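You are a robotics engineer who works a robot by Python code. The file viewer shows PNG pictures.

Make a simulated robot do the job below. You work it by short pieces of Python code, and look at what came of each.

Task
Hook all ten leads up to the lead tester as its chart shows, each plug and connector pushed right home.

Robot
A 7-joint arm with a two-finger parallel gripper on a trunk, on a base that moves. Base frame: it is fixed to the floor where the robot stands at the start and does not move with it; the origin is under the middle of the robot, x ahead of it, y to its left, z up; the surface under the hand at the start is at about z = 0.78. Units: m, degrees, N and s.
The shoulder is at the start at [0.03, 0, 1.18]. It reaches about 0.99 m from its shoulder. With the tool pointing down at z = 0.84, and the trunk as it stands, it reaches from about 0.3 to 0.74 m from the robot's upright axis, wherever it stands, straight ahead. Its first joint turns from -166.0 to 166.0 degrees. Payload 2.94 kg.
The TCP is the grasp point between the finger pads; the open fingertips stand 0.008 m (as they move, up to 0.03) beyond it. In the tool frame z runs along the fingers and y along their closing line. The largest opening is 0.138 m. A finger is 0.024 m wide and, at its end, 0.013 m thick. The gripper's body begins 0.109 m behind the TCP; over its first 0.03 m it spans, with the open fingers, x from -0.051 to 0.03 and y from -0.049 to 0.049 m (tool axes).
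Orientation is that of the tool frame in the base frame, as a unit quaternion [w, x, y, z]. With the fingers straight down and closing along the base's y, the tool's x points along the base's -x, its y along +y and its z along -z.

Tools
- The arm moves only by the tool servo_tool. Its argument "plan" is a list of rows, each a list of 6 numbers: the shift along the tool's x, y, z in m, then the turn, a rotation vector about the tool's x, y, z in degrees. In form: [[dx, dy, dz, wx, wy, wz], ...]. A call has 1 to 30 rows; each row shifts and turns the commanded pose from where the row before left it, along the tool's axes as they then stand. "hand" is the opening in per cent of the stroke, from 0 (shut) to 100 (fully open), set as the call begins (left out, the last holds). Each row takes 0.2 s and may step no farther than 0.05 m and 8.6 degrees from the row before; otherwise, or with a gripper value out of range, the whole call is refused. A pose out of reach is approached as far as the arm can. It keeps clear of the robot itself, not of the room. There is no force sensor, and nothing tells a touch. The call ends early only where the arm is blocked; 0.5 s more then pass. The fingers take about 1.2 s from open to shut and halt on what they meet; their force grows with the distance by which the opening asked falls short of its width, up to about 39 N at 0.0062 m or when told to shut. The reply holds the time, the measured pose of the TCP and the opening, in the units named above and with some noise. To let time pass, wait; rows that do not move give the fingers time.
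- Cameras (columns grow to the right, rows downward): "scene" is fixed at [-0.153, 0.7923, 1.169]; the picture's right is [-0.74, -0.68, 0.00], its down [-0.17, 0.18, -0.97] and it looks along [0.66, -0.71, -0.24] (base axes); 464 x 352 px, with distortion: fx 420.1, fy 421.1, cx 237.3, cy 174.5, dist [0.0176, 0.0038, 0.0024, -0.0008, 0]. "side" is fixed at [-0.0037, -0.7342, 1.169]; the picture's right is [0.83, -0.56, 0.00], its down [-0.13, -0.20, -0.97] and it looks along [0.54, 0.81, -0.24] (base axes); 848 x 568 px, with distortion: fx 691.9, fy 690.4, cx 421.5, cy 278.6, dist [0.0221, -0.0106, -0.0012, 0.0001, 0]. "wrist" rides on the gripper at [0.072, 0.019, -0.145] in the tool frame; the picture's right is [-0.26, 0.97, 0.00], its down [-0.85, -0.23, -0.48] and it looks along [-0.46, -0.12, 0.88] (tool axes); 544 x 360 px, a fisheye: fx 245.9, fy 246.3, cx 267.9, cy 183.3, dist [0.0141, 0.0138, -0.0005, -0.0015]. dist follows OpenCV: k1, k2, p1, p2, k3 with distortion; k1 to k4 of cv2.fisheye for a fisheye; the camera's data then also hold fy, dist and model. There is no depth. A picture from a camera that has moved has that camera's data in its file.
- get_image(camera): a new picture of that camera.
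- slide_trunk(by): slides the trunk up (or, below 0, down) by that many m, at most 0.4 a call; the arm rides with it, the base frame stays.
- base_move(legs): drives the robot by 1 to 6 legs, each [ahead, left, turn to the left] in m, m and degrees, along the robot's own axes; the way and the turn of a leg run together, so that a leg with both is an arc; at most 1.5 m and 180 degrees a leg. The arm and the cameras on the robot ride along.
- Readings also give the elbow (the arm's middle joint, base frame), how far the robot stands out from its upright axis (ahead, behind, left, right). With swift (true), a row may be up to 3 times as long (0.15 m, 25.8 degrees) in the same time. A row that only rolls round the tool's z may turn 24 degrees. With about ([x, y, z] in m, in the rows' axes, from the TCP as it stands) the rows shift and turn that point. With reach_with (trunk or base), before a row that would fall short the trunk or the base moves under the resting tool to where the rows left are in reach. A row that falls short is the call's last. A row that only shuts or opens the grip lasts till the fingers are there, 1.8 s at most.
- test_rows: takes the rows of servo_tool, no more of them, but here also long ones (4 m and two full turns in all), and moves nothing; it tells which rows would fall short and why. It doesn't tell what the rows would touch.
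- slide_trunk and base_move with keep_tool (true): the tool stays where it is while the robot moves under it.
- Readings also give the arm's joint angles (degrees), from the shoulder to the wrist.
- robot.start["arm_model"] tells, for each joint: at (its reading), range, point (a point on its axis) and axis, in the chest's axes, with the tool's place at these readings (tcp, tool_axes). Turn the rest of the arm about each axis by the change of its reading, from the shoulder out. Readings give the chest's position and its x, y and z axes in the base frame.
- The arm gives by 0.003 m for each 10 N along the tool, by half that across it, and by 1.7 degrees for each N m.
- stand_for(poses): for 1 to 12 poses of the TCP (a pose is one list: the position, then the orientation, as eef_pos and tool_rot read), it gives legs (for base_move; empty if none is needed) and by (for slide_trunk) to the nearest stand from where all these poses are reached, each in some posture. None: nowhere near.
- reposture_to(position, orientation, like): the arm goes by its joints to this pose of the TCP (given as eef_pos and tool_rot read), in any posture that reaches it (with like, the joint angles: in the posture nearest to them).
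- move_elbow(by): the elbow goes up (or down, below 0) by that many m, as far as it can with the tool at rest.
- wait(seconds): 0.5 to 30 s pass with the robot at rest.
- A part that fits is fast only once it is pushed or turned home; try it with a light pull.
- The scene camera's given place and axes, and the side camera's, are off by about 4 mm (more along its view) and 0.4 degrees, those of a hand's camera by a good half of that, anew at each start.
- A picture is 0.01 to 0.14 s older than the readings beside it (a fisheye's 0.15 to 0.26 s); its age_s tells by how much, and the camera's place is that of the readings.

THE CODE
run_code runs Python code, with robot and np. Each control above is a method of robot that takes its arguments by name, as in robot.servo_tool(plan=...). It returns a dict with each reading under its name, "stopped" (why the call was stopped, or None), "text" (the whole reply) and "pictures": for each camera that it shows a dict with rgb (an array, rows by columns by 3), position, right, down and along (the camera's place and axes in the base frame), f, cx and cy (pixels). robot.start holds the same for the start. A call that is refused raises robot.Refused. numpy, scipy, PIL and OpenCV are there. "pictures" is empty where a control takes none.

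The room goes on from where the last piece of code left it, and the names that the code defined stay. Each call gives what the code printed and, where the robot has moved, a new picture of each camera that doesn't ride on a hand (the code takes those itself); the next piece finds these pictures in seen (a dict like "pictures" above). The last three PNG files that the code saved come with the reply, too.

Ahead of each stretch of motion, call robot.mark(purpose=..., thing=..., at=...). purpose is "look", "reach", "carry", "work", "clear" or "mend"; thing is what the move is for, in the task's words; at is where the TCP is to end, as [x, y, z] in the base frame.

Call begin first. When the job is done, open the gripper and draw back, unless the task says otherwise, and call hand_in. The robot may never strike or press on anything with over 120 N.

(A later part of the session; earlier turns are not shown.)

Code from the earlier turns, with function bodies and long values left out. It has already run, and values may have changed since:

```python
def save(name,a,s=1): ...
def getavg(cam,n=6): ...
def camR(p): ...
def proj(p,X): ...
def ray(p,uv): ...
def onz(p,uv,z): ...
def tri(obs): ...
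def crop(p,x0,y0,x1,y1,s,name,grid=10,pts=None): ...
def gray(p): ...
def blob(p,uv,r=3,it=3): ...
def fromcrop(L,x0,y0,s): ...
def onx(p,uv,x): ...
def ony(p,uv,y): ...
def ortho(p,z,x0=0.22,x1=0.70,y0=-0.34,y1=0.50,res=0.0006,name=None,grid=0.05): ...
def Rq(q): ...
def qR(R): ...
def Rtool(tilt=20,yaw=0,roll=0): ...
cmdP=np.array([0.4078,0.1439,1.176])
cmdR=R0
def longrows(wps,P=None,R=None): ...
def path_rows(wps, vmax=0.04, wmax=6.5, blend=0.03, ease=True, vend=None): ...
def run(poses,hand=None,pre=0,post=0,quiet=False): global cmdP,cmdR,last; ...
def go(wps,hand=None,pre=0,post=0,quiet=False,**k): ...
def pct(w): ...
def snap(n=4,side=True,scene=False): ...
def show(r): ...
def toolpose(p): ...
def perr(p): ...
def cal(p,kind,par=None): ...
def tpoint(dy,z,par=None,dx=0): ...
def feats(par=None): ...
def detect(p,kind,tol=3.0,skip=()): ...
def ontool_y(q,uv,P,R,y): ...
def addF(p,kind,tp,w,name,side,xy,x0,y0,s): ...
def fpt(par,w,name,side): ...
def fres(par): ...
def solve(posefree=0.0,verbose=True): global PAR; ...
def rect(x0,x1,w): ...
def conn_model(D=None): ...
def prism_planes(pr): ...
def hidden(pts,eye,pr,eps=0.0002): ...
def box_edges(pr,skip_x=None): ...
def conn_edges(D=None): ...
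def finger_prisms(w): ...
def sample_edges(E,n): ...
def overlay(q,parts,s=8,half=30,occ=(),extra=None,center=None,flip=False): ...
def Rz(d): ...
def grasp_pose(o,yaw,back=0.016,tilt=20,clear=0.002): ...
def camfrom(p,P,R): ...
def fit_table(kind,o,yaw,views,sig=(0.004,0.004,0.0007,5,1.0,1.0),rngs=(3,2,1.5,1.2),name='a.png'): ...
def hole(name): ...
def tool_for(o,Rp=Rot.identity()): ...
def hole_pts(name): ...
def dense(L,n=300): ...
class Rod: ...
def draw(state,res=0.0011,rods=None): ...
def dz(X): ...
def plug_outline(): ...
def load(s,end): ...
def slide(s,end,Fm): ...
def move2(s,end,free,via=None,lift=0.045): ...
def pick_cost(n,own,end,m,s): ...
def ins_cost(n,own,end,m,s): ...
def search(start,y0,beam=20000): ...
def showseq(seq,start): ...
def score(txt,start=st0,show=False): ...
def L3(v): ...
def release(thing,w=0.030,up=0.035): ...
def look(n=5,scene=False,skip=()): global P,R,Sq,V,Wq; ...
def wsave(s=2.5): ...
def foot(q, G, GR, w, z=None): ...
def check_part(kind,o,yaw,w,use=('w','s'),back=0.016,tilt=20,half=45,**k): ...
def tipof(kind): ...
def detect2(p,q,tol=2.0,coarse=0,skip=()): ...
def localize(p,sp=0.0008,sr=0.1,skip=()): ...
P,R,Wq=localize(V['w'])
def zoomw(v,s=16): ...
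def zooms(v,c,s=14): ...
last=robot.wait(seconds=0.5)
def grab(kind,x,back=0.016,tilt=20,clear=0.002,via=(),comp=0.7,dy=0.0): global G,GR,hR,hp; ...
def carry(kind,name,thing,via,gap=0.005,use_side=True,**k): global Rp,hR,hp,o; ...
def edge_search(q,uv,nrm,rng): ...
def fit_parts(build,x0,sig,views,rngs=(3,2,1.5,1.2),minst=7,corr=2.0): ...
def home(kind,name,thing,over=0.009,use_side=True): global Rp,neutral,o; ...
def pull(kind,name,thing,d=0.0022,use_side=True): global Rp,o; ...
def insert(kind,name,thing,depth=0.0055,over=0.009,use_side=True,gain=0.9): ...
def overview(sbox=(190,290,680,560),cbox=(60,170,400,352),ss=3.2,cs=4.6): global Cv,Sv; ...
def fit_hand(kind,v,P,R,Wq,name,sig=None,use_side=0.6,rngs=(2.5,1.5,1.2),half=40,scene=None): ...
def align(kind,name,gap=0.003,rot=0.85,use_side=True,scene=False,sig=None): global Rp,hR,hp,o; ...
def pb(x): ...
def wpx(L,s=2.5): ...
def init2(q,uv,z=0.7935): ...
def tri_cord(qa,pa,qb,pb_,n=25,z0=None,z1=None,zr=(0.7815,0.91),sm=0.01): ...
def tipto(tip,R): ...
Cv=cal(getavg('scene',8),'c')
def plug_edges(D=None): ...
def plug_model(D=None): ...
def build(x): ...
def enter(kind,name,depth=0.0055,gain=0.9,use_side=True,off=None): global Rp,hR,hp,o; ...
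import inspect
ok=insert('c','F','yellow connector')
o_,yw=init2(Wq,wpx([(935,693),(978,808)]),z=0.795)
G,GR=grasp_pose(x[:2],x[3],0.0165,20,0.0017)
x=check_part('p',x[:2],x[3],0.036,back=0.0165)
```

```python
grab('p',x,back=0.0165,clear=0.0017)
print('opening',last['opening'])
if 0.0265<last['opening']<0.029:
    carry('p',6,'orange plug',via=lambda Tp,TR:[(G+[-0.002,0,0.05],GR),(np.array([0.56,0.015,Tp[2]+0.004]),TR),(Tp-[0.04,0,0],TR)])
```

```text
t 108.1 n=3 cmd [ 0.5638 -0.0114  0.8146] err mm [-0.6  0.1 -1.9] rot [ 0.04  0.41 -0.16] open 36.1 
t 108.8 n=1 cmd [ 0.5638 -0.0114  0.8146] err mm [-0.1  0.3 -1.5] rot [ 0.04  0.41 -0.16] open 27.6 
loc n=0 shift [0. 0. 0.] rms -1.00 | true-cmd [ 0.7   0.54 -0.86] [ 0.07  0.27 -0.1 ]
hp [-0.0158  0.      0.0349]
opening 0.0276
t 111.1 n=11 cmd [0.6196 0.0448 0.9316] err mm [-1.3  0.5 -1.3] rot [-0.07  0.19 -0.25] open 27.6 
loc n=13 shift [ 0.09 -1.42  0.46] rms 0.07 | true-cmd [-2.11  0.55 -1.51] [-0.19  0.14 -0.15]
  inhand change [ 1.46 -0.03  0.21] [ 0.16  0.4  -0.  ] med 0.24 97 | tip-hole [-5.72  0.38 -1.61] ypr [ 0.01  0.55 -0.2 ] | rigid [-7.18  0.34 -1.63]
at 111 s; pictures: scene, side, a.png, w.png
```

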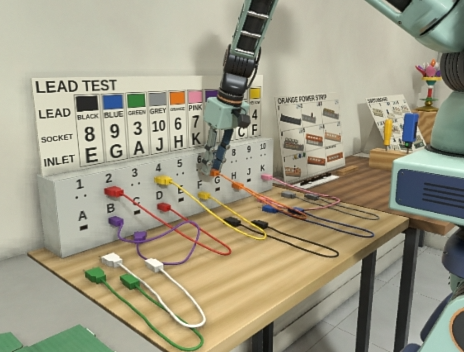

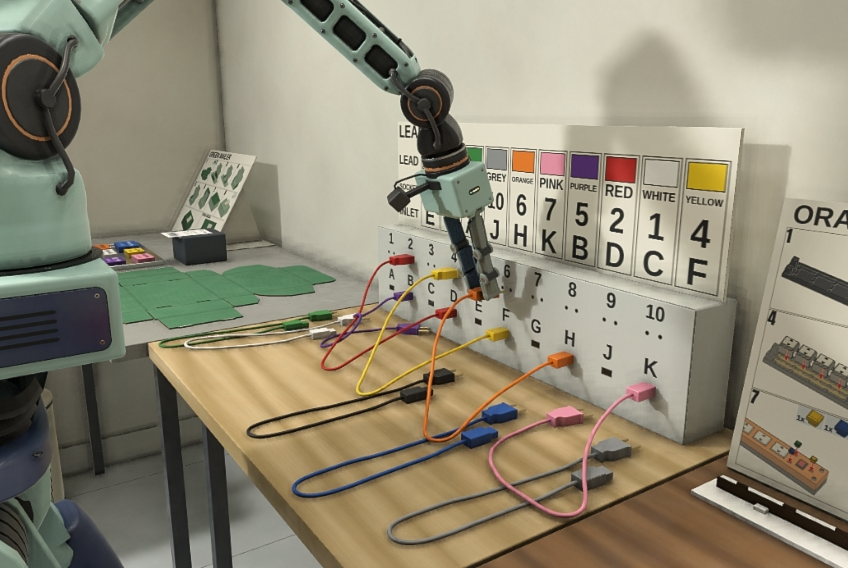

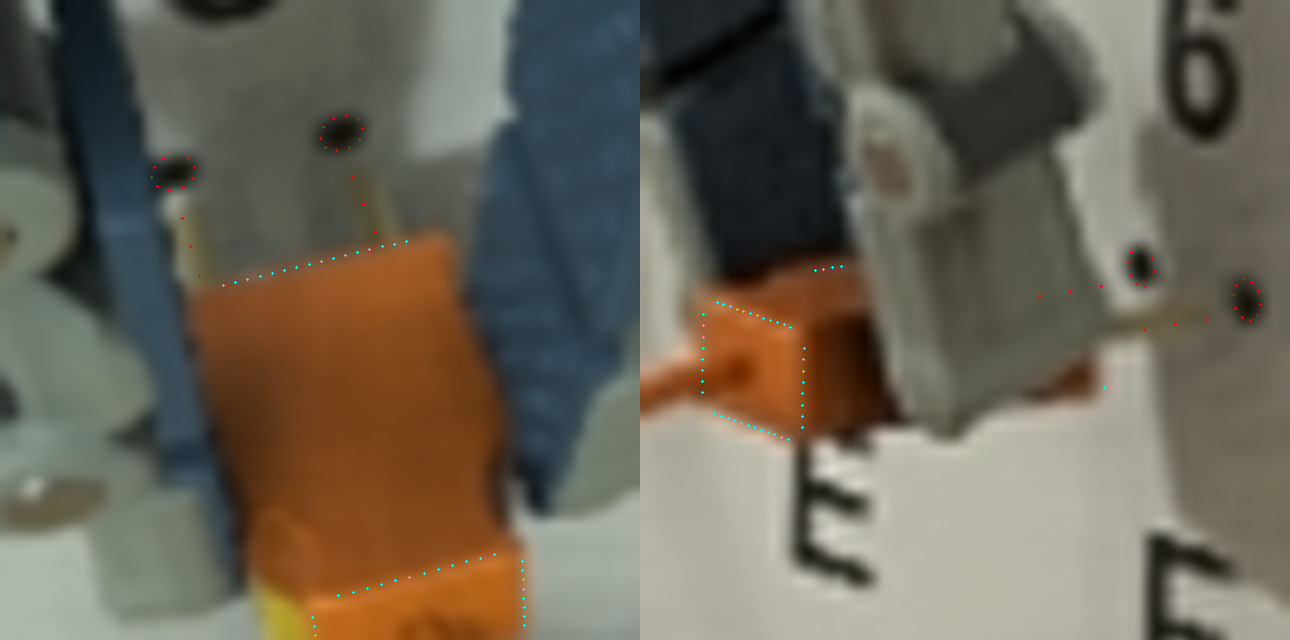

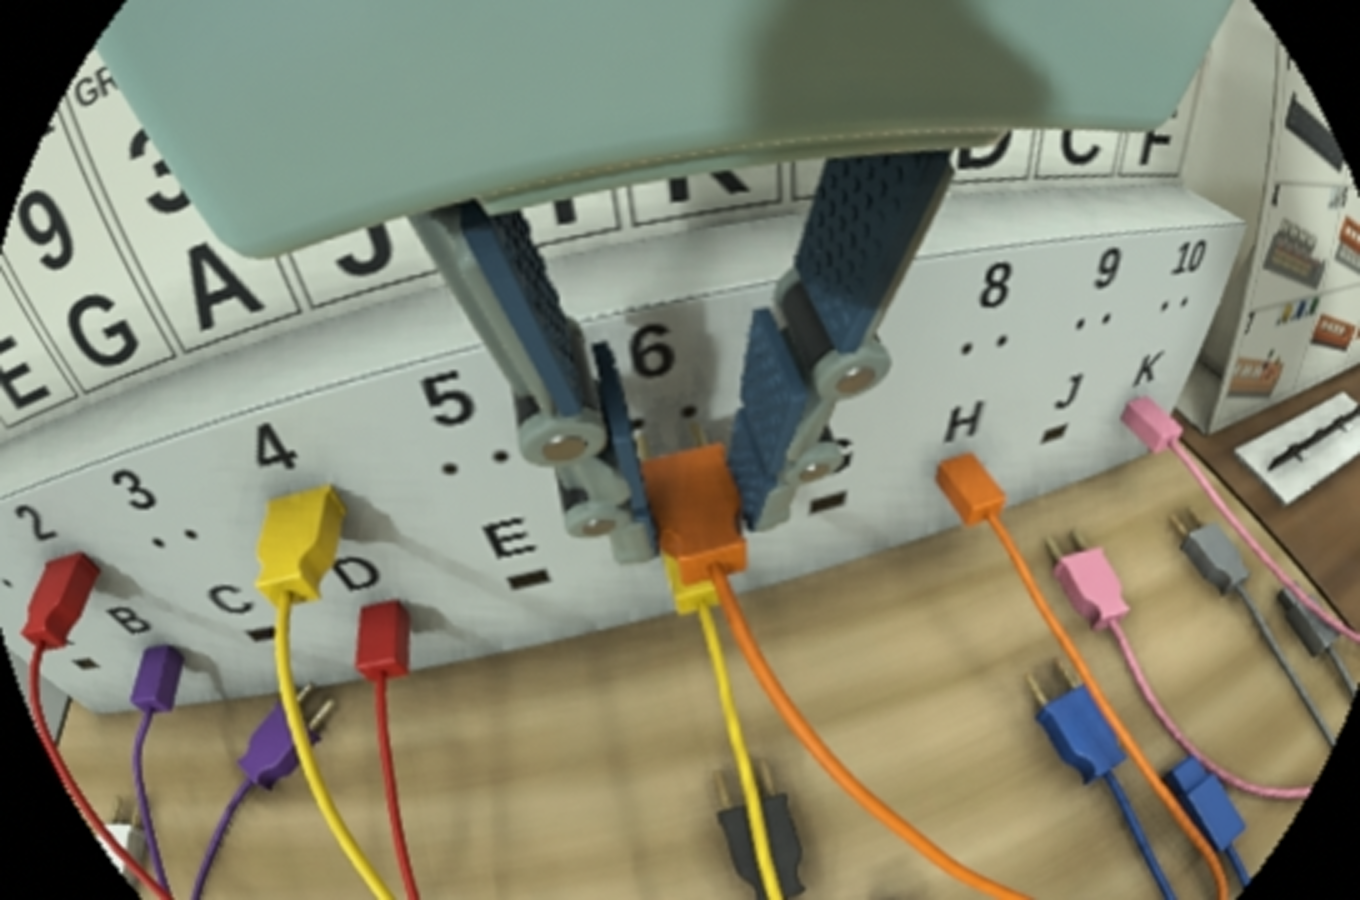

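```python
robot.mark(purpose='work',thing='push the orange plug into socket 6',at=L3(tool_for(hole(6))[0]))
align('p',6,gap=0.0025,rot=0.0)
e=(tipof('p')-hole(6))*1000
if abs(e[1])<1 and abs(e[2])<1: ok=insert('p',6,'orange plug',depth=0.005,over=0.0095); print(ok)
```

```text
t 112.4 n=6 cmd [0.6229 0.0444 0.933 ] err mm [-1.7 -1.2 -0.6] rot [-0.07  0.19 -0.25] open 27.6 
loc n=13 shift [-1.03  0.28  0.23] rms 0.18 | true-cmd [-0.94 -0.22 -0.54] [-0.17  0.16 -0.15]
  inhand change [-0.15  0.01  0.18] [-0.06  0.07 -0.  ] med 0.26 94 | tip-hole [-1.49 -0.77  0.91] ypr [-0.05  0.64 -0.17] | rigid [-1.34 -0.76  0.76]
t 113.9 n=7 cmd [0.6294 0.0452 0.9322] err mm [-0.2 -0.7 -0.8] rot [-0.19  0.55 -0.27] open 27.6 
loc n=12 shift [-0.14 -0.51  0.07] rms 0.03 | true-cmd [-0.58 -0.32 -1.32] [-0.2   0.45 -0.1 ]
  inhand change [-0.03 -0.01  0.08] [0.01 0.02 0.01] med 0.24 96 | tip-hole [ 5.18 -0.06 -0.86] ypr [ 0.02  0.95 -0.2 ] | rigid [ 5.21 -0.06 -0.93]
t 115.6 n=8 cmd [0.6518 0.0452 0.9322] err mm [-6.9 -1.  -0.5] rot [-0.19  1.11 -0.27] open 27.6 
loc n=14 shift [-1.4   0.67 -0.61] rms 0.03 | true-cmd [-8.45 -0.22 -0.94] [-0.17  1.01  0.02]
  inhand change [-0.1   0.    0.01] [-0.01  0.17 -0.  ] med 0.17 78 | tip-hole [19.45  0.15 -1.07] ypr [ 0.11  1.66 -0.18] | rigid [19.56  0.15 -1.01]
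pressed: gap -0.46
t 116.9 n=6 cmd [0.6412 0.0452 0.9322] err mm [ 2.1 -0.5 -2.1] rot [-0.02  0.08  0.11] open 27.6 
loc n=14 shift [-0.96  0.04 -0.79] rms 0.04 | true-cmd [ 1.74 -0.24 -1.62] [-0.15  0.01  0.04]
  inhand change [-0.15  0.02  0.01] [-0.05  0.19  0.01] med 0.16 78 | tip-hole [19.44  0.15 -0.95] ypr [ 0.09  0.67 -0.15] | rigid [19.59  0.16 -0.87]
pulled: gap -0.44 moved back 0.46
True
at 117 s; pictures: scene, side, a.png, w.png
```

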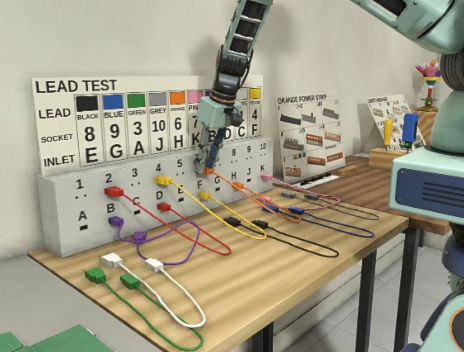

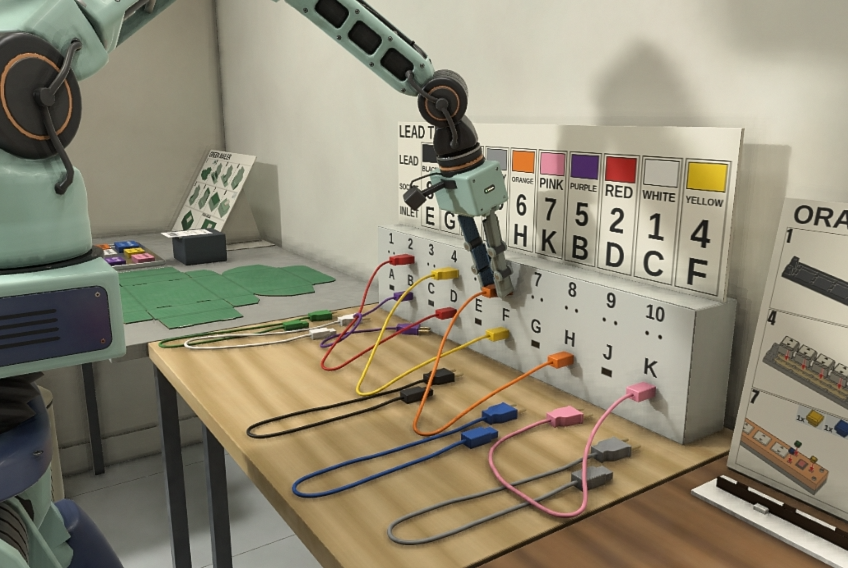

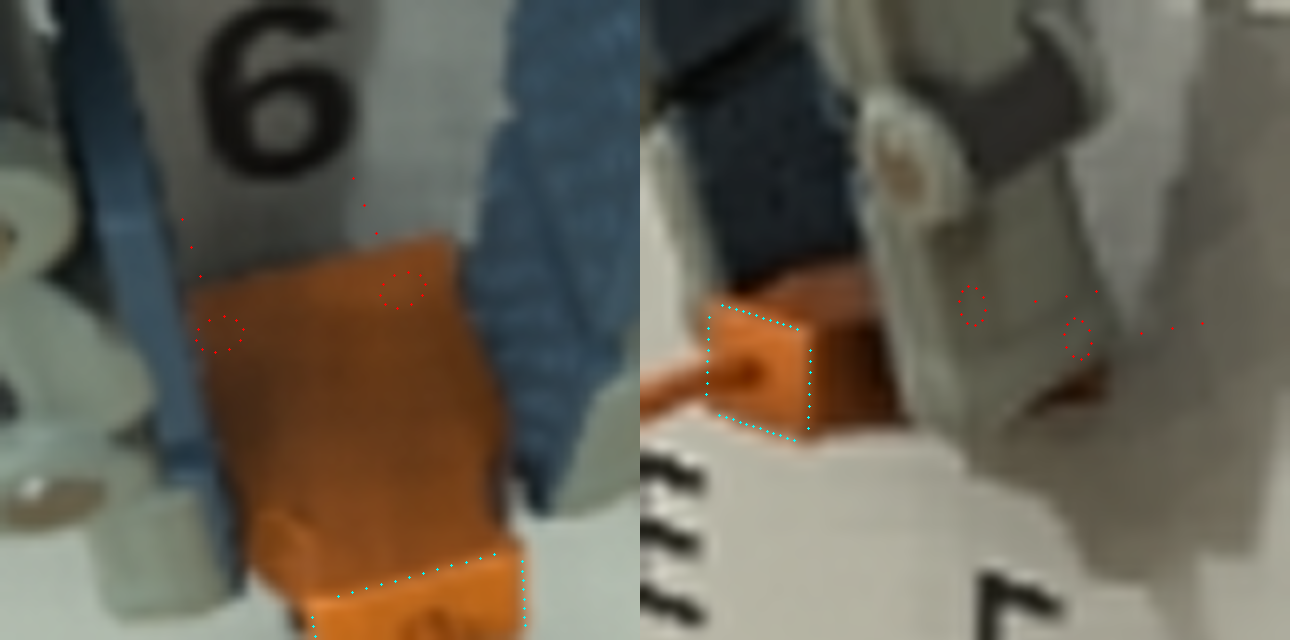

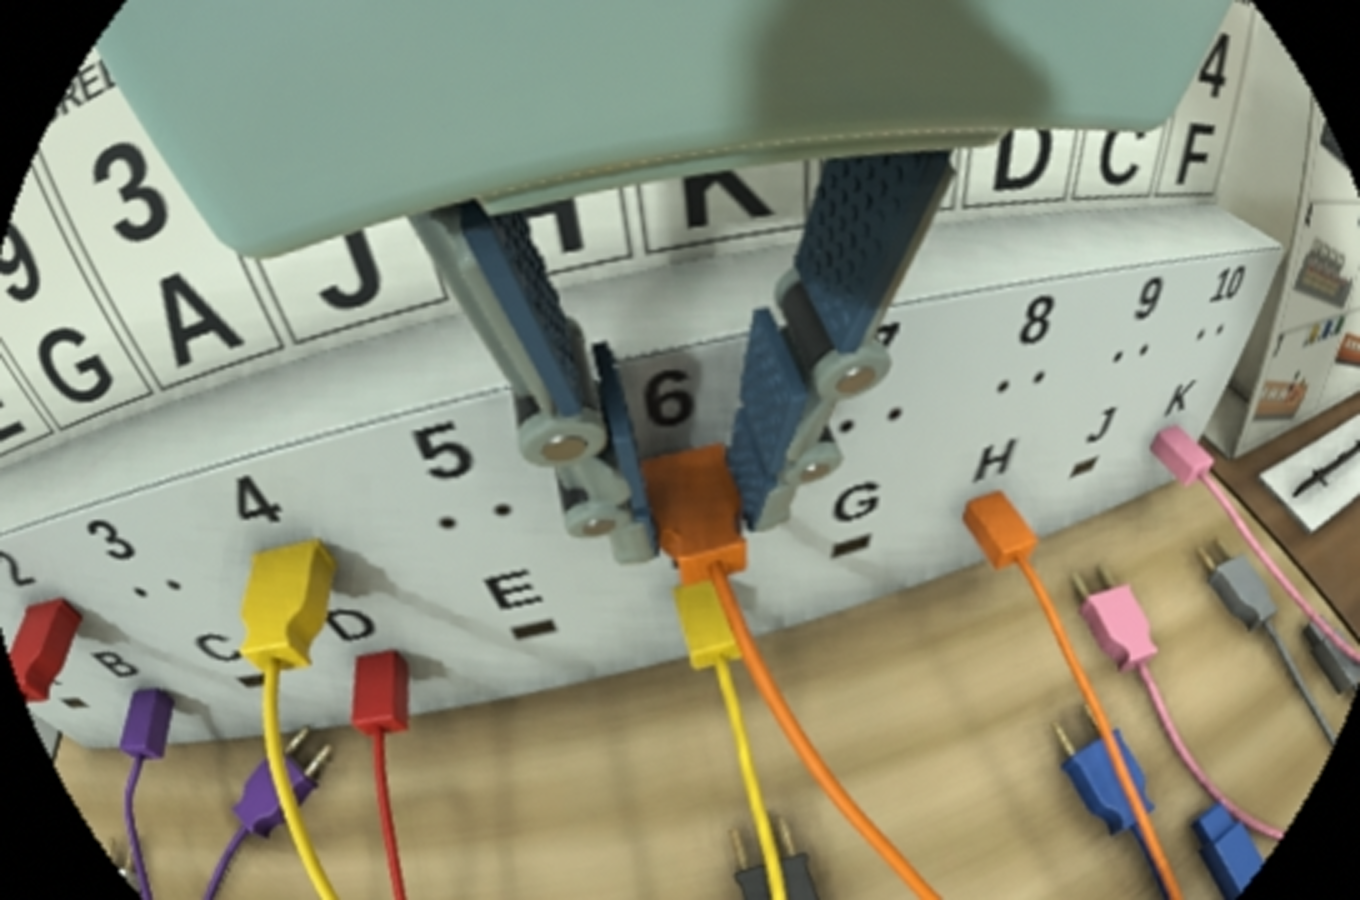

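```python
overview(sbox=(230,260,680,560),cbox=(170,150,400,290),ss=3.4,cs=6.5)
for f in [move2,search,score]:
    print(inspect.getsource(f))
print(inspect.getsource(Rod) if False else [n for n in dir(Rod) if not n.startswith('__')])
```

```text
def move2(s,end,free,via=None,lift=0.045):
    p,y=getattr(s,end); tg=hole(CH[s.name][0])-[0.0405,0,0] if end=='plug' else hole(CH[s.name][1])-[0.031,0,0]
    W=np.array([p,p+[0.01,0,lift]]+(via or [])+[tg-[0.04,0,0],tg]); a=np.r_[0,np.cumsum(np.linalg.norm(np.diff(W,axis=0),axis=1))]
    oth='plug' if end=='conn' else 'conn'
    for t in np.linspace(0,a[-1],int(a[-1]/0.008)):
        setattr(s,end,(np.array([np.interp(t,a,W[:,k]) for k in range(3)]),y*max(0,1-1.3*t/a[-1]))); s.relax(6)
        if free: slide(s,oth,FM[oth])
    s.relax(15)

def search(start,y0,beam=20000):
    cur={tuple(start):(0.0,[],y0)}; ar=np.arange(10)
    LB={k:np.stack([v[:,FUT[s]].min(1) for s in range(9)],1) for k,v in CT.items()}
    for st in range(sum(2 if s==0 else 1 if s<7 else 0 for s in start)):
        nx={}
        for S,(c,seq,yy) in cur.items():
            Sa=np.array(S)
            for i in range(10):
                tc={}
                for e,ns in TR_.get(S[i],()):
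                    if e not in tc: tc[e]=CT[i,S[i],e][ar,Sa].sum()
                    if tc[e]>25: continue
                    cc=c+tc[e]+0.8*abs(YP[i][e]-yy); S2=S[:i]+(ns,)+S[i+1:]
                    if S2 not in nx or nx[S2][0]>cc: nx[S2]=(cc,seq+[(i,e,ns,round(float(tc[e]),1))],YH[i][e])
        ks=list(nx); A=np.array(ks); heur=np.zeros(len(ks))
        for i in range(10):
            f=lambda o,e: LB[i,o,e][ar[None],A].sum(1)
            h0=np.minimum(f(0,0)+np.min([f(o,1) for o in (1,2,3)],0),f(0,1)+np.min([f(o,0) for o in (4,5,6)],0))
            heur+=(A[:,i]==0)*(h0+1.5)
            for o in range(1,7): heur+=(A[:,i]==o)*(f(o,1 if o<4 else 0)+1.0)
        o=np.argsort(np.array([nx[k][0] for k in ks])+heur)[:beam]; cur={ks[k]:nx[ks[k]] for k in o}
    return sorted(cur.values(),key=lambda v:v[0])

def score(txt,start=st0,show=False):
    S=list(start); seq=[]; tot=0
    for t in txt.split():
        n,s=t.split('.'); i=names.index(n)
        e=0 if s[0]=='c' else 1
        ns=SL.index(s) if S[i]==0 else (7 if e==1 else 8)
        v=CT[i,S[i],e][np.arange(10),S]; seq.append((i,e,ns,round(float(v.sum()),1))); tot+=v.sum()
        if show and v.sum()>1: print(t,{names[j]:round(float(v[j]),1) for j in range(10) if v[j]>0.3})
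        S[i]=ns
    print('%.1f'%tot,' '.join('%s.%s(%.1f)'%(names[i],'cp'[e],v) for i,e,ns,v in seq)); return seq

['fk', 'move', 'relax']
at 117 s; pictures: b.png, c.png
```

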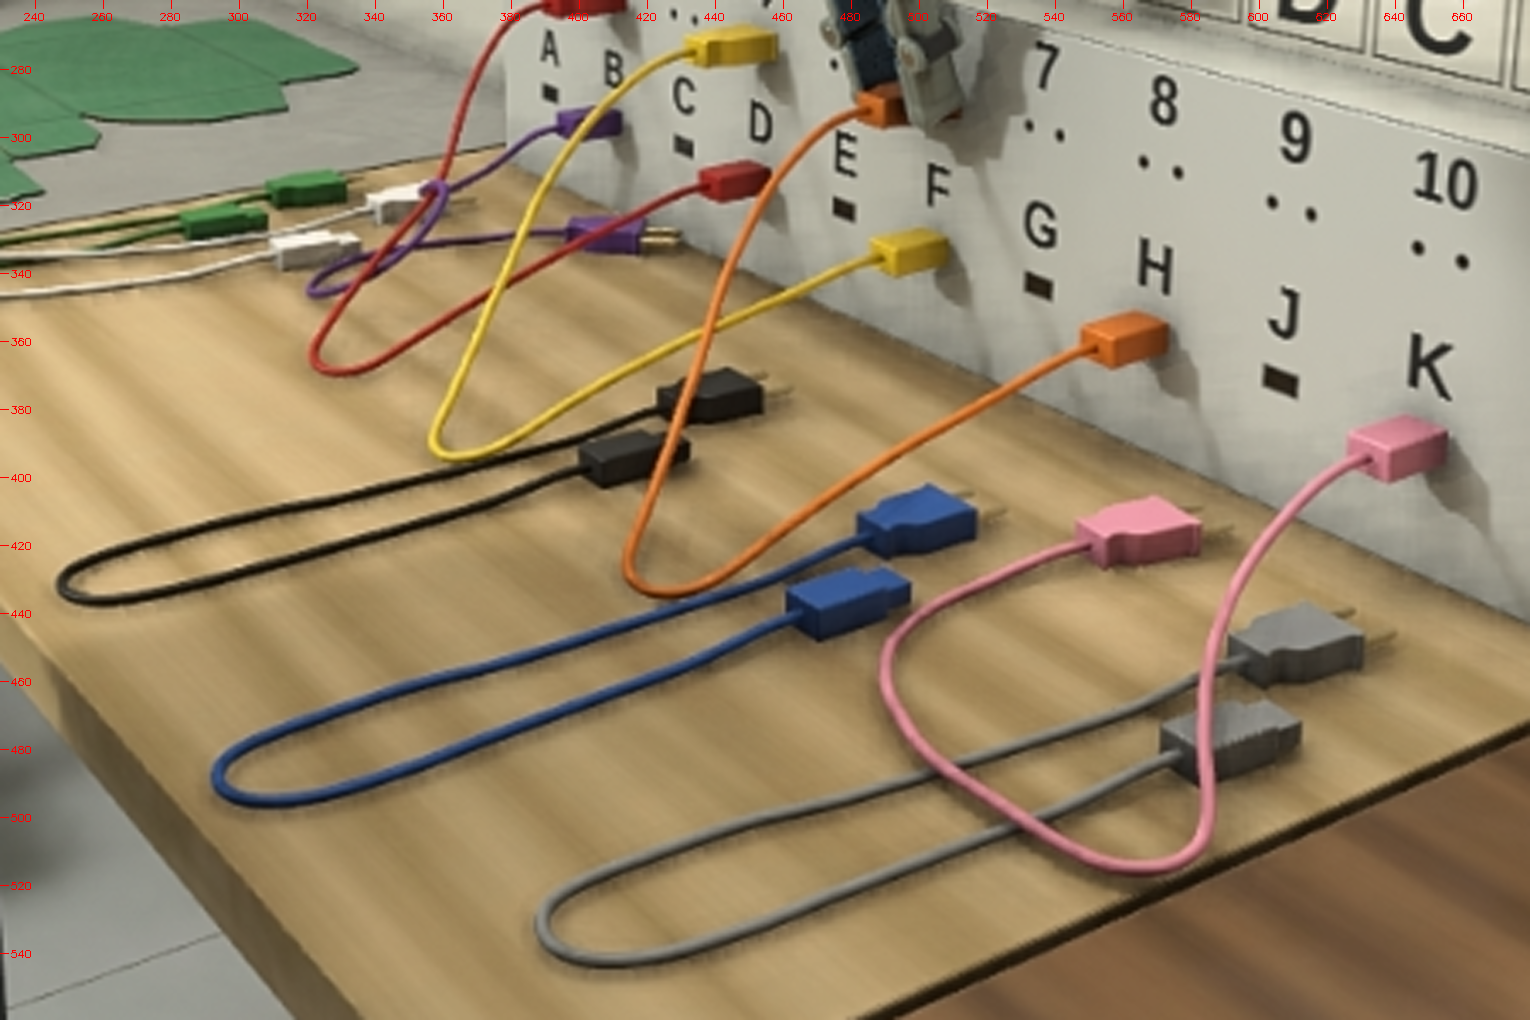

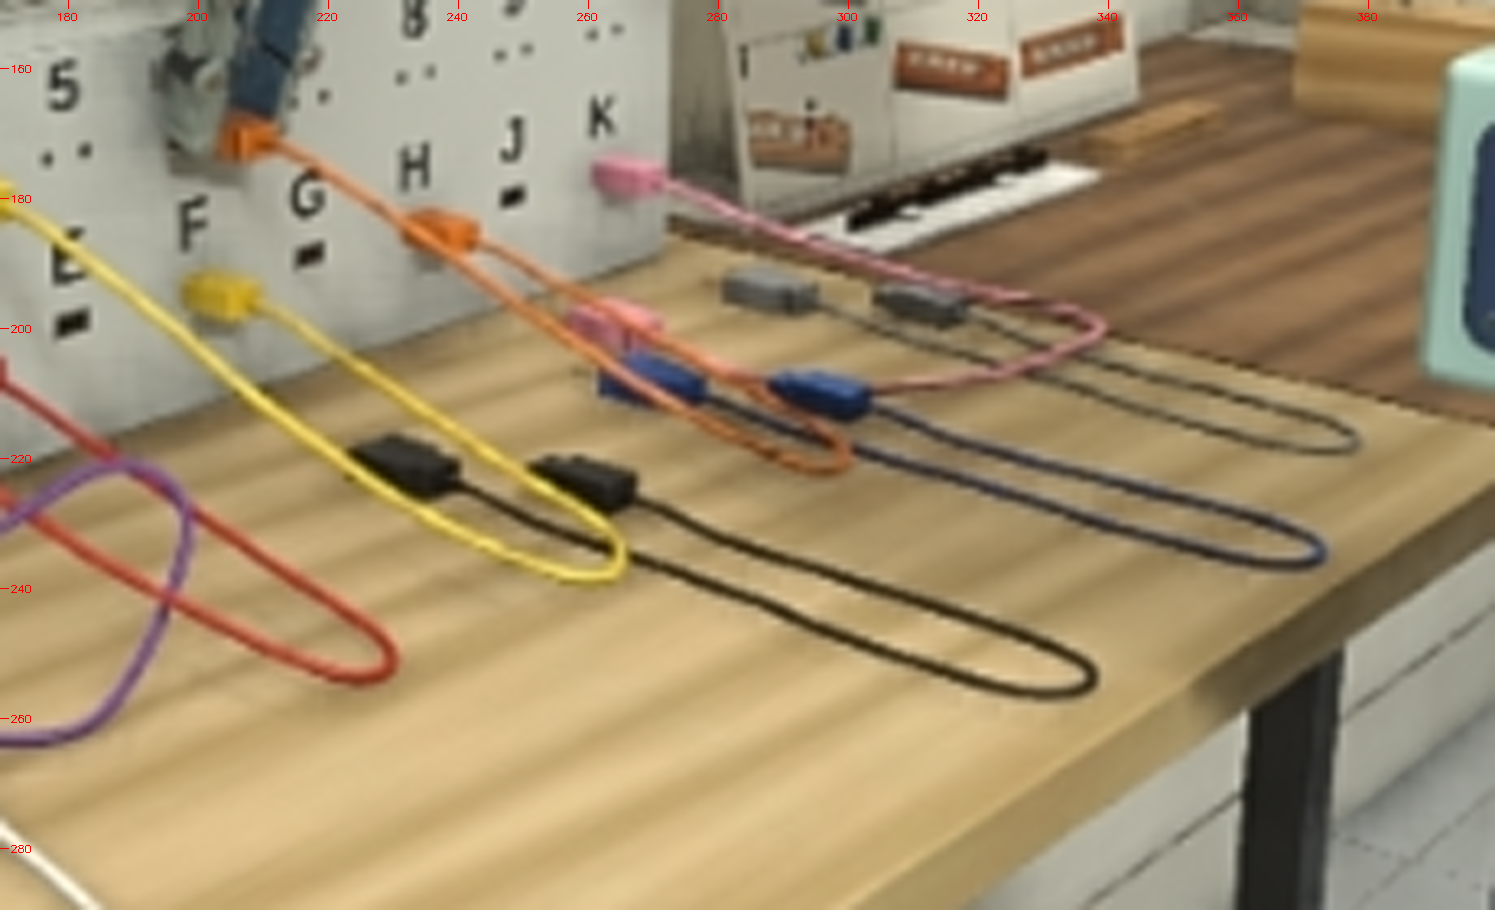

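```python
fs=lambda L:fromcrop(L,230,260,3.4); fc=lambda L:fromcrop(L,170,150,6.5)
cO=tri_cord(Sv,fs([(1088,348),(1020,385),(940,430),(860,480),(790,528),(730,570),(700,588),(665,594),(638,585),(628,560),(640,520),(665,460),(690,390),(715,310),(745,235),(780,175),(820,132),(866,111)]),
  Cv,fc([(478,243),(530,268),(600,305),(680,350),(760,395),(820,425),(847,450),(835,467),(800,463),(740,440),(660,400),(580,345),(500,285),(420,232),(340,180),(272,143)]),n=30,z0=0.8335,z1=0.9035)
cY=tri_cord(Sv,fs([(878,257),(810,287),(730,320),(650,357),(570,405),(510,443),(470,458),(443,455),(434,436),(448,400),(475,335),(505,265),(535,200),(575,135),(620,85),(660,58),(692,50)]),
  Cv,fc([(258,305),(330,345),(420,400),(510,460),(580,505),(618,540),(617,568),(590,577),(540,566),(460,530),(380,483),(300,425),(220,362),(140,298),(70,243),(10,208)]),n=30,z0=0.8335,z1=0.9035)
cK=tri_cord(Sv,fs([(1366,459),(1320,485),(1275,530),(1235,595),(1212,660),(1205,730),(1208,800),(1203,840),(1180,862),(1145,869),(1100,860),(1040,828),(970,785),(915,742),(890,700),(886,665),(900,632),(940,600),(1010,570),(1085,546)]),
  Cv,fc([(662,183),(720,208),(800,237),(900,267),(1000,294),(1070,308),(1100,322),(1090,340),(1040,362),(960,378),(880,387),(800,385),(730,365),(660,330)]),n=34,z0=0.8335,z1=0.786)
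np.set_printoptions(suppress=True,precision=4,linewidth=160)
print(np.round(np.hstack([cO,cY]),3)); print(np.round(cK,3))
import matplotlib
```

```text
[[ 0.635 -0.091  0.834  0.637  0.046  0.834]
 [ 0.618 -0.091  0.83   0.619  0.045  0.831]
 [ 0.6   -0.091  0.826  0.602  0.045  0.828]
 [ 0.583 -0.092  0.823  0.585  0.045  0.825]
 [ 0.567 -0.092  0.819  0.568  0.046  0.822]
 [ 0.55  -0.093  0.815  0.553  0.048  0.819]
 [ 0.535 -0.093  0.811  0.537  0.048  0.816]
 [ 0.519 -0.094  0.807  0.522  0.05   0.812]
 [ 0.504 -0.094  0.802  0.506  0.049  0.808]
 [ 0.488 -0.096  0.798  0.492  0.049  0.803]
 [ 0.473 -0.097  0.794  0.477  0.048  0.799]
 [ 0.459 -0.099  0.79   0.462  0.046  0.794]
 [ 0.444 -0.1    0.787  0.448  0.046  0.79 ]
 [ 0.433 -0.094  0.783  0.436  0.051  0.785]
 [ 0.426 -0.081  0.782  0.426  0.062  0.782]
 [ 0.423 -0.077  0.794  0.432  0.086  0.784]
 [ 0.434 -0.069  0.802  0.445  0.098  0.791]
 [ 0.447 -0.06   0.809  0.458  0.109  0.799]
 [ 0.458 -0.051  0.817  0.47   0.119  0.808]
 [ 0.471 -0.042  0.825  0.482  0.128  0.818]
 [ 0.482 -0.033  0.834  0.494  0.136  0.828]
 [ 0.495 -0.022  0.843  0.506  0.144  0.838]
 [ 0.507 -0.012  0.852  0.518  0.152  0.849]
 [ 0.521 -0.002  0.861  0.531  0.159  0.859]
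 [ 0.536  0.01   0.87   0.545  0.165  0.87 ]
 [ 0.558  0.028  0.876  0.56   0.172  0.879]
 [ 0.573  0.035  0.885  0.575  0.176  0.889]
 [ 0.589  0.04   0.894  0.591  0.178  0.897]
 [ 0.608  0.044  0.901  0.609  0.181  0.903]
 [ 0.627  0.044  0.904  0.628  0.179  0.905]]
[[ 0.638 -0.228  0.834]
 [ 0.622 -0.228  0.832]
 [ 0.607 -0.23   0.829]
 [ 0.592 -0.233  0.825]
 [ 0.577 -0.238  0.821]
 [ 0.562 -0.244  0.817]
 [ 0.547 -0.251  0.813]
 [ 0.533 -0.259  0.809]
 [ 0.52  -0.267  0.805]
 [ 0.509 -0.277  0.801]
 [ 0.498 -0.286  0.798]
 [ 0.489 -0.296  0.794]
 [ 0.48  -0.306  0.791]
 [ 0.469 -0.315  0.788]
 [ 0.456 -0.32   0.787]
 [ 0.446 -0.318  0.786]
 [ 0.44  -0.31   0.785]
 [ 0.436 -0.301  0.785]
 [ 0.432 -0.293  0.787]
 [ 0.429 -0.284  0.789]
 [ 0.437 -0.264  0.782]
 [ 0.436 -0.252  0.782]
 [ 0.433 -0.242  0.784]
 [ 0.433 -0.229  0.786]
 [ 0.438 -0.214  0.786]
 [ 0.449 -0.194  0.785]
 [ 0.465 -0.174  0.783]
 [ 0.485 -0.158  0.782]
 [ 0.503 -0.151  0.782]
 [ 0.519 -0.149  0.783]
 [ 0.534 -0.148  0.784]
 [ 0.548 -0.15   0.785]
 [ 0.562 -0.152  0.786]
 [ 0.577 -0.152  0.786]]
Traceback (most recent call last):
  File "code80", line 10, in <module>
    import matplotlib
ModuleNotFoundError: No module named 'matplotlib'
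at 117 s; pictures: none, as the robot has not moved
```

```python
look(scene=True)
views=[(Sv,[],1),(Cv,[],0.7)]
XP={}
for nm,k,o_,yw in [('grey.p','p',(0.602,-0.248),-4),('grey.c','c',(0.528,-0.280),-4),('pink.p','p',(0.620,-0.157),-7),('blue.p','p',(0.556,-0.101),0),('blue.c','c',(0.4875,-0.137),0),('black.p','p',(0.565,0.048),0),('black.c','c',(0.494,0.013),0)]:
    print(nm,end=' '); XP[nm]=fit_table(k,o_,yw,views+[(Wq,[(P,R,finger_prisms(last['opening']))],0.7)],name='a.png' if nm=='grey.p' else None)
```

```text
loc n=14 shift [-0.96  0.04 -0.79] rms 0.04 | true-cmd [ 1.75 -0.24 -1.62] [-0.15  0.01  0.04]
grey.p part [ 0.6007 -0.2489  0.786 ] yaw,pitch,roll [-3.  -0.4  0. ] med 0.14 296
grey.c part [ 0.5279 -0.2797  0.7859] yaw,pitch,roll [-3.8 -0.   0.7] med 0.20 410
pink.p part [ 0.6207 -0.1567  0.7862] yaw,pitch,roll [-7.5 -0.7  0.2] med 0.15 294
blue.p part [ 0.5572 -0.1005  0.7861] yaw,pitch,roll [ 0.6 -0.1 -0.2] med 0.16 277
blue.c part [ 0.4869 -0.1371  0.7861] yaw,pitch,roll [0.5 0.1 0.3] med 0.21 420
black.p part [0.5653 0.0465 0.7862] yaw,pitch,roll [-4.2 -0.  -0.2] med 0.18 229
black.c part [0.4945 0.0129 0.7861] yaw,pitch,roll [-1.3  0.2 -0.1] med 0.20 305
at 117 s; pictures: a.png
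```

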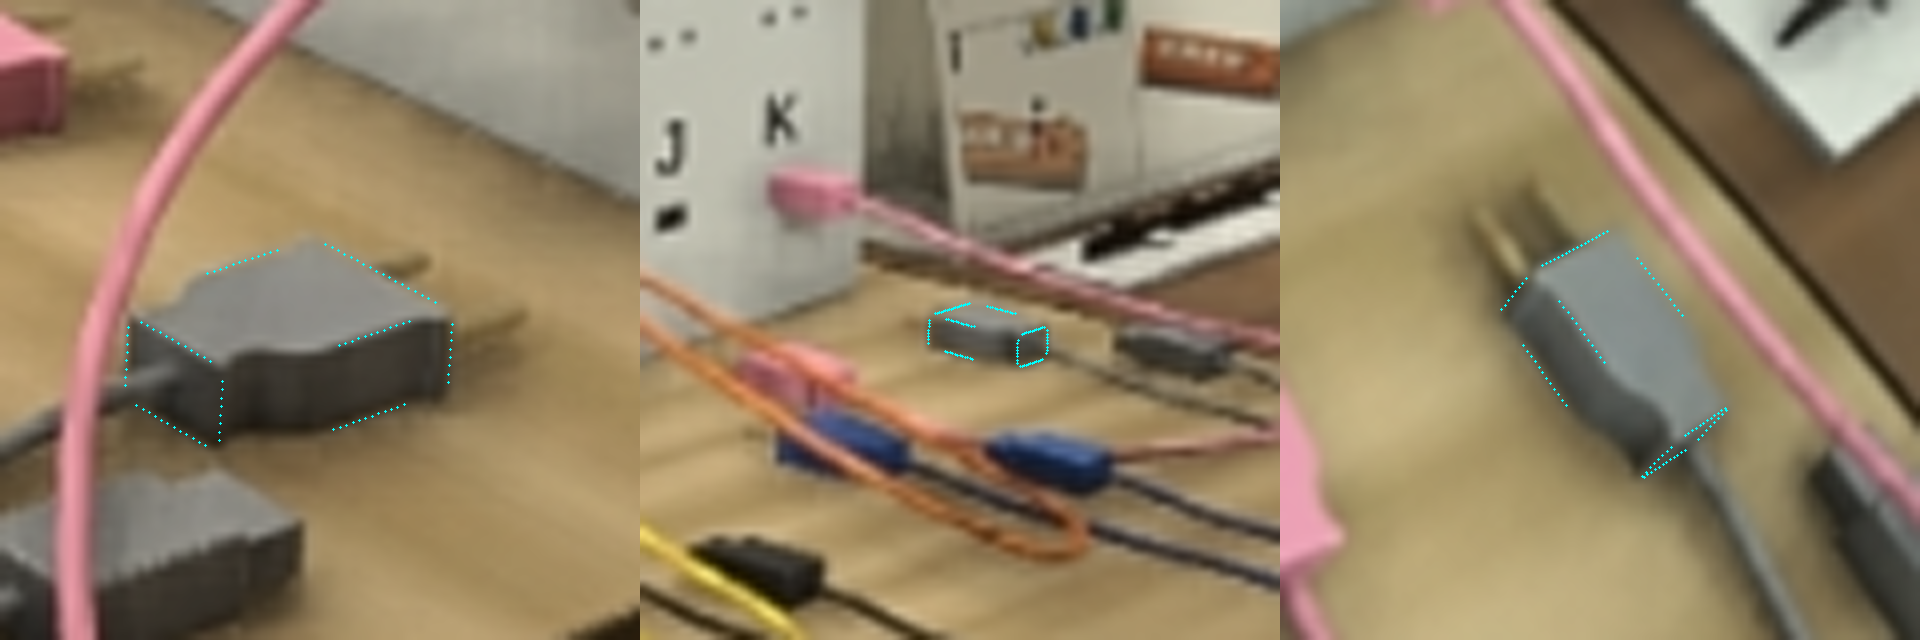

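```python
x=XP['grey.p']
G,GR=grasp_pose(x[:2],x[3],0.0165,30,0.0017); print(G)
wps=[(np.array([0.575,-0.10,0.985]),Rtool(24,0)),(G+[0,-0.05,0.10],GR),(G+[0,-0.052,0.018],GR),(G+[0,0,0.0145],GR)]
t=robot.test_rows(plan=longrows([(cmdP+cmdR.apply([0,0,-0.035]),cmdR)]+wps)); print(t['text'][:300])
```

```text
[ 0.5694 -0.2473  0.8134]
every row is in reach
at 117 s; pictures: scene, side
```

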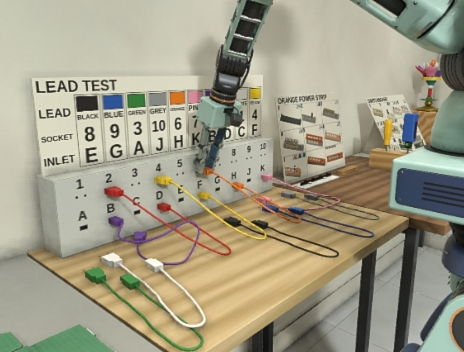

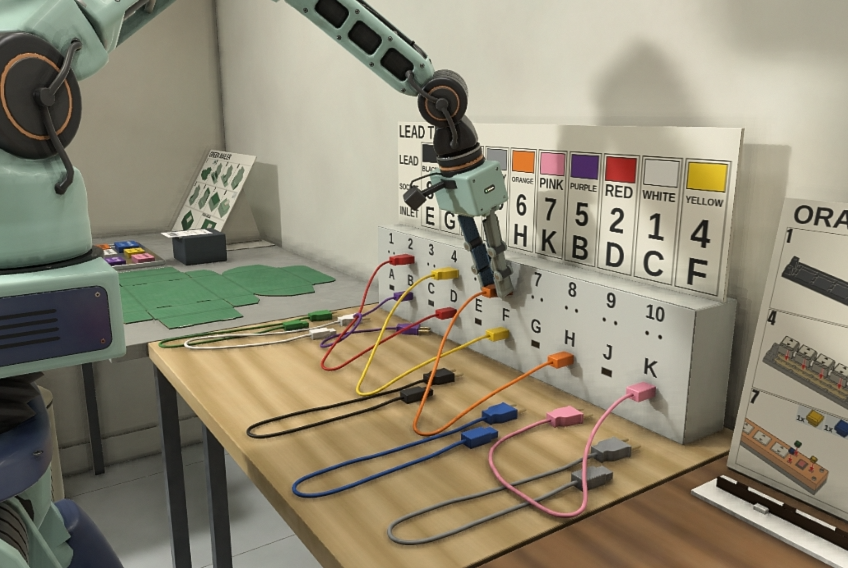

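```python
release('orange plug',w=0.038)
robot.mark(purpose='reach',thing='grey plug',at=L3(G))
go([(np.array([0.59,-0.12,0.955]),Rtool(24,0)),(G+[0,-0.052,0.095],GR),(G+[0,-0.052,0.016],GR,0.012),(G+[0,0.001,0.015],GR)],hand=pct(0.038),post=3)
look(); x=check_part('p',x[:2],x[3],0.038,back=0.0165,tilt=30); wsave()
```

```text
t 118.3 n=4 cmd [0.6292 0.0452 0.9651] err mm [-1.7 -1.5 -0.2] rot [-0.11  0.08 -0.02] open 37.5 
t 121.8 n=17 cmd [ 0.5694 -0.2463  0.8284] err mm [-0.  -0.1  0.6] rot [-0.03  0.09  0.01] open 37.4 
code3:14: RuntimeWarning: invalid value encountered in scalar divide
  u,v=(m*xx).sum()/m.sum(),(m*yy).sum()/m.sum()
loc n=6 shift [ 0.58 -1.49 -0.9 ] rms 0.03 | true-cmd [ 0.28  0.24 -0.67] [-0.15  0.09 -0.06]
part [ 0.6009 -0.2489  0.7861] yaw,pitch,roll [-3.1 -0.7  0.2] med 0.18 139
at 122 s; pictures: scene, side, a.png, w.png
```

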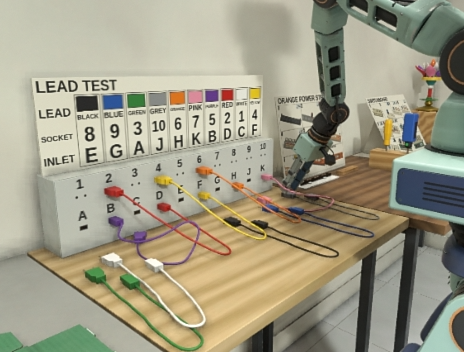

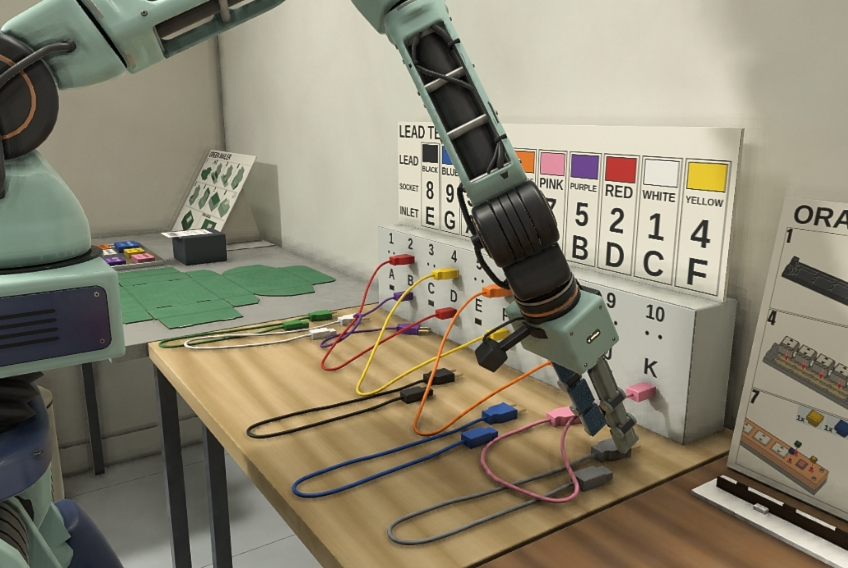

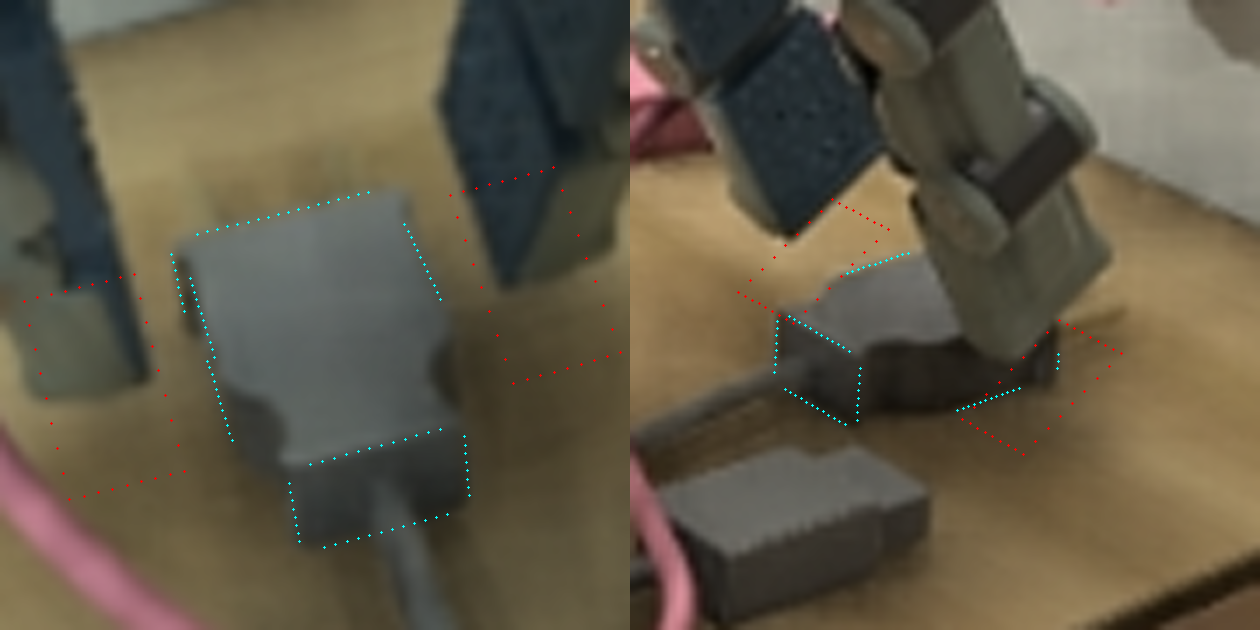

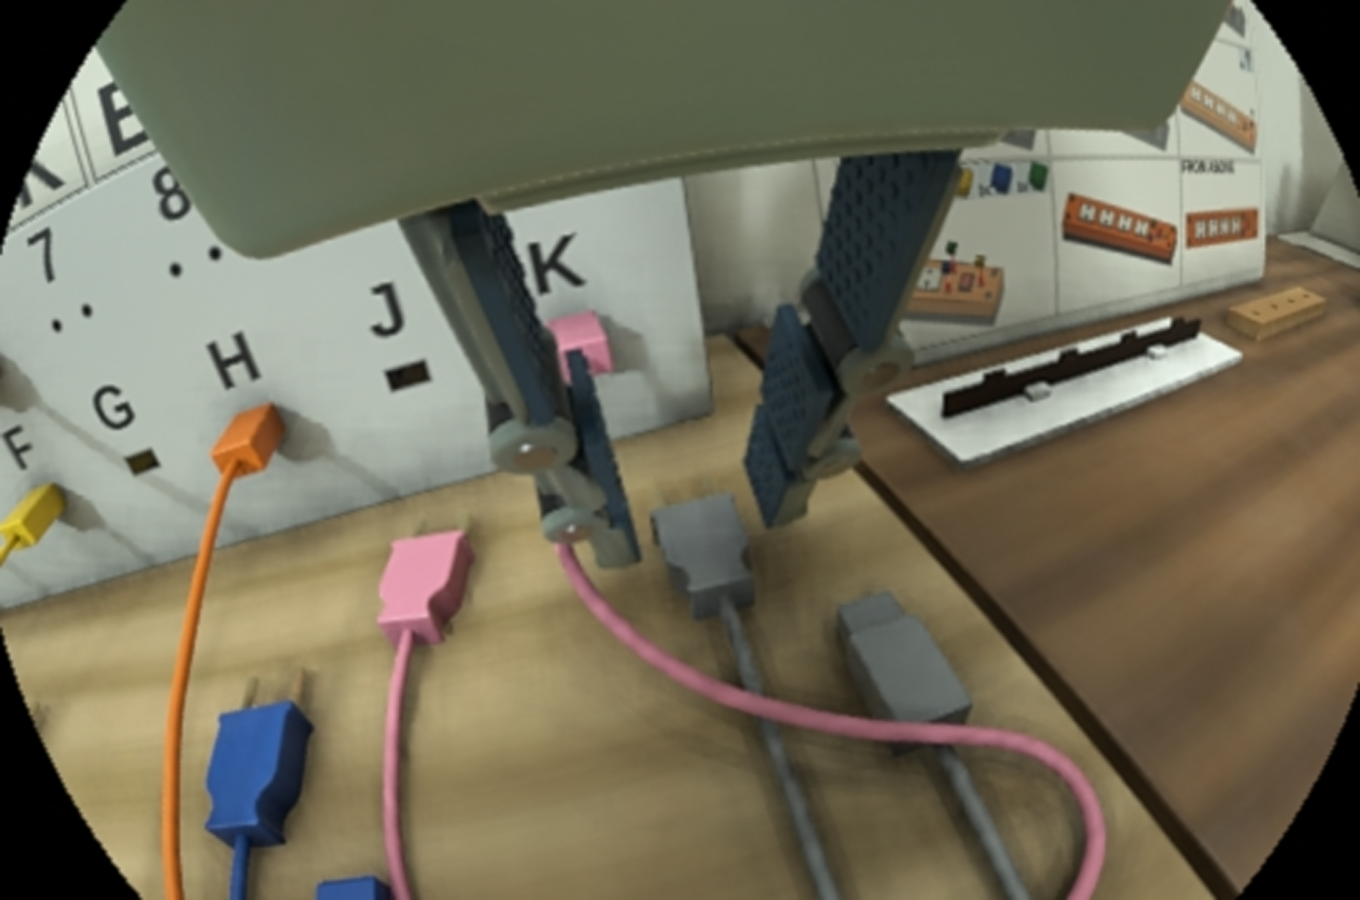

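```python
grab('p',x,back=0.0165,tilt=30,clear=0.0017)
print('opening',last['opening'])
if 0.0265<last['opening']<0.029:
    carry('p',10,'grey plug',via=lambda Tp,TR:[(G+[0.0,-0.004,0.05],GR),(Tp-[0.04,0.006,0.0],TR)])
```

```text
t 122.7 n=2 cmd [ 0.5694 -0.2474  0.8139] err mm [-0.2  0.2  0.8] rot [-0.    0.09 -0.01] open 37.4 
t 123.4 n=1 cmd [ 0.5694 -0.2474  0.8139] err mm [-0.2  0.3  0.9] rot [ 0.11 -0.05  0.02] open 27.4 
loc n=5 shift [-0.32  0.91 -0.88] rms 0.03 | true-cmd [-0.48 -0.09 -0.54] [-0.04 -0.03  0.06]
hp [-0.0141  0.      0.0396]
opening 0.0274
t 125.5 n=10 cmd [ 0.6146 -0.2272  0.9314] err mm [-0.8  1.9 -0.6] rot [ 0.14 -0.02 -0.08] open 27.4 
loc n=11 shift [-0.09  0.63 -0.43] rms 0.04 | true-cmd [-1.14  1.16 -0.29] [ 0.01  0.1  -0.1 ]
  inhand change [ 0.16 -0.05  0.14] [0.14 0.79 0.01] med 0.27 83 | tip-hole [-6.03  1.09 -0.61] ypr [0.04 0.89 0.02] | rigid [-6.19  1.07 -0.38]
at 126 s; pictures: scene, side, a.png, w.png
```

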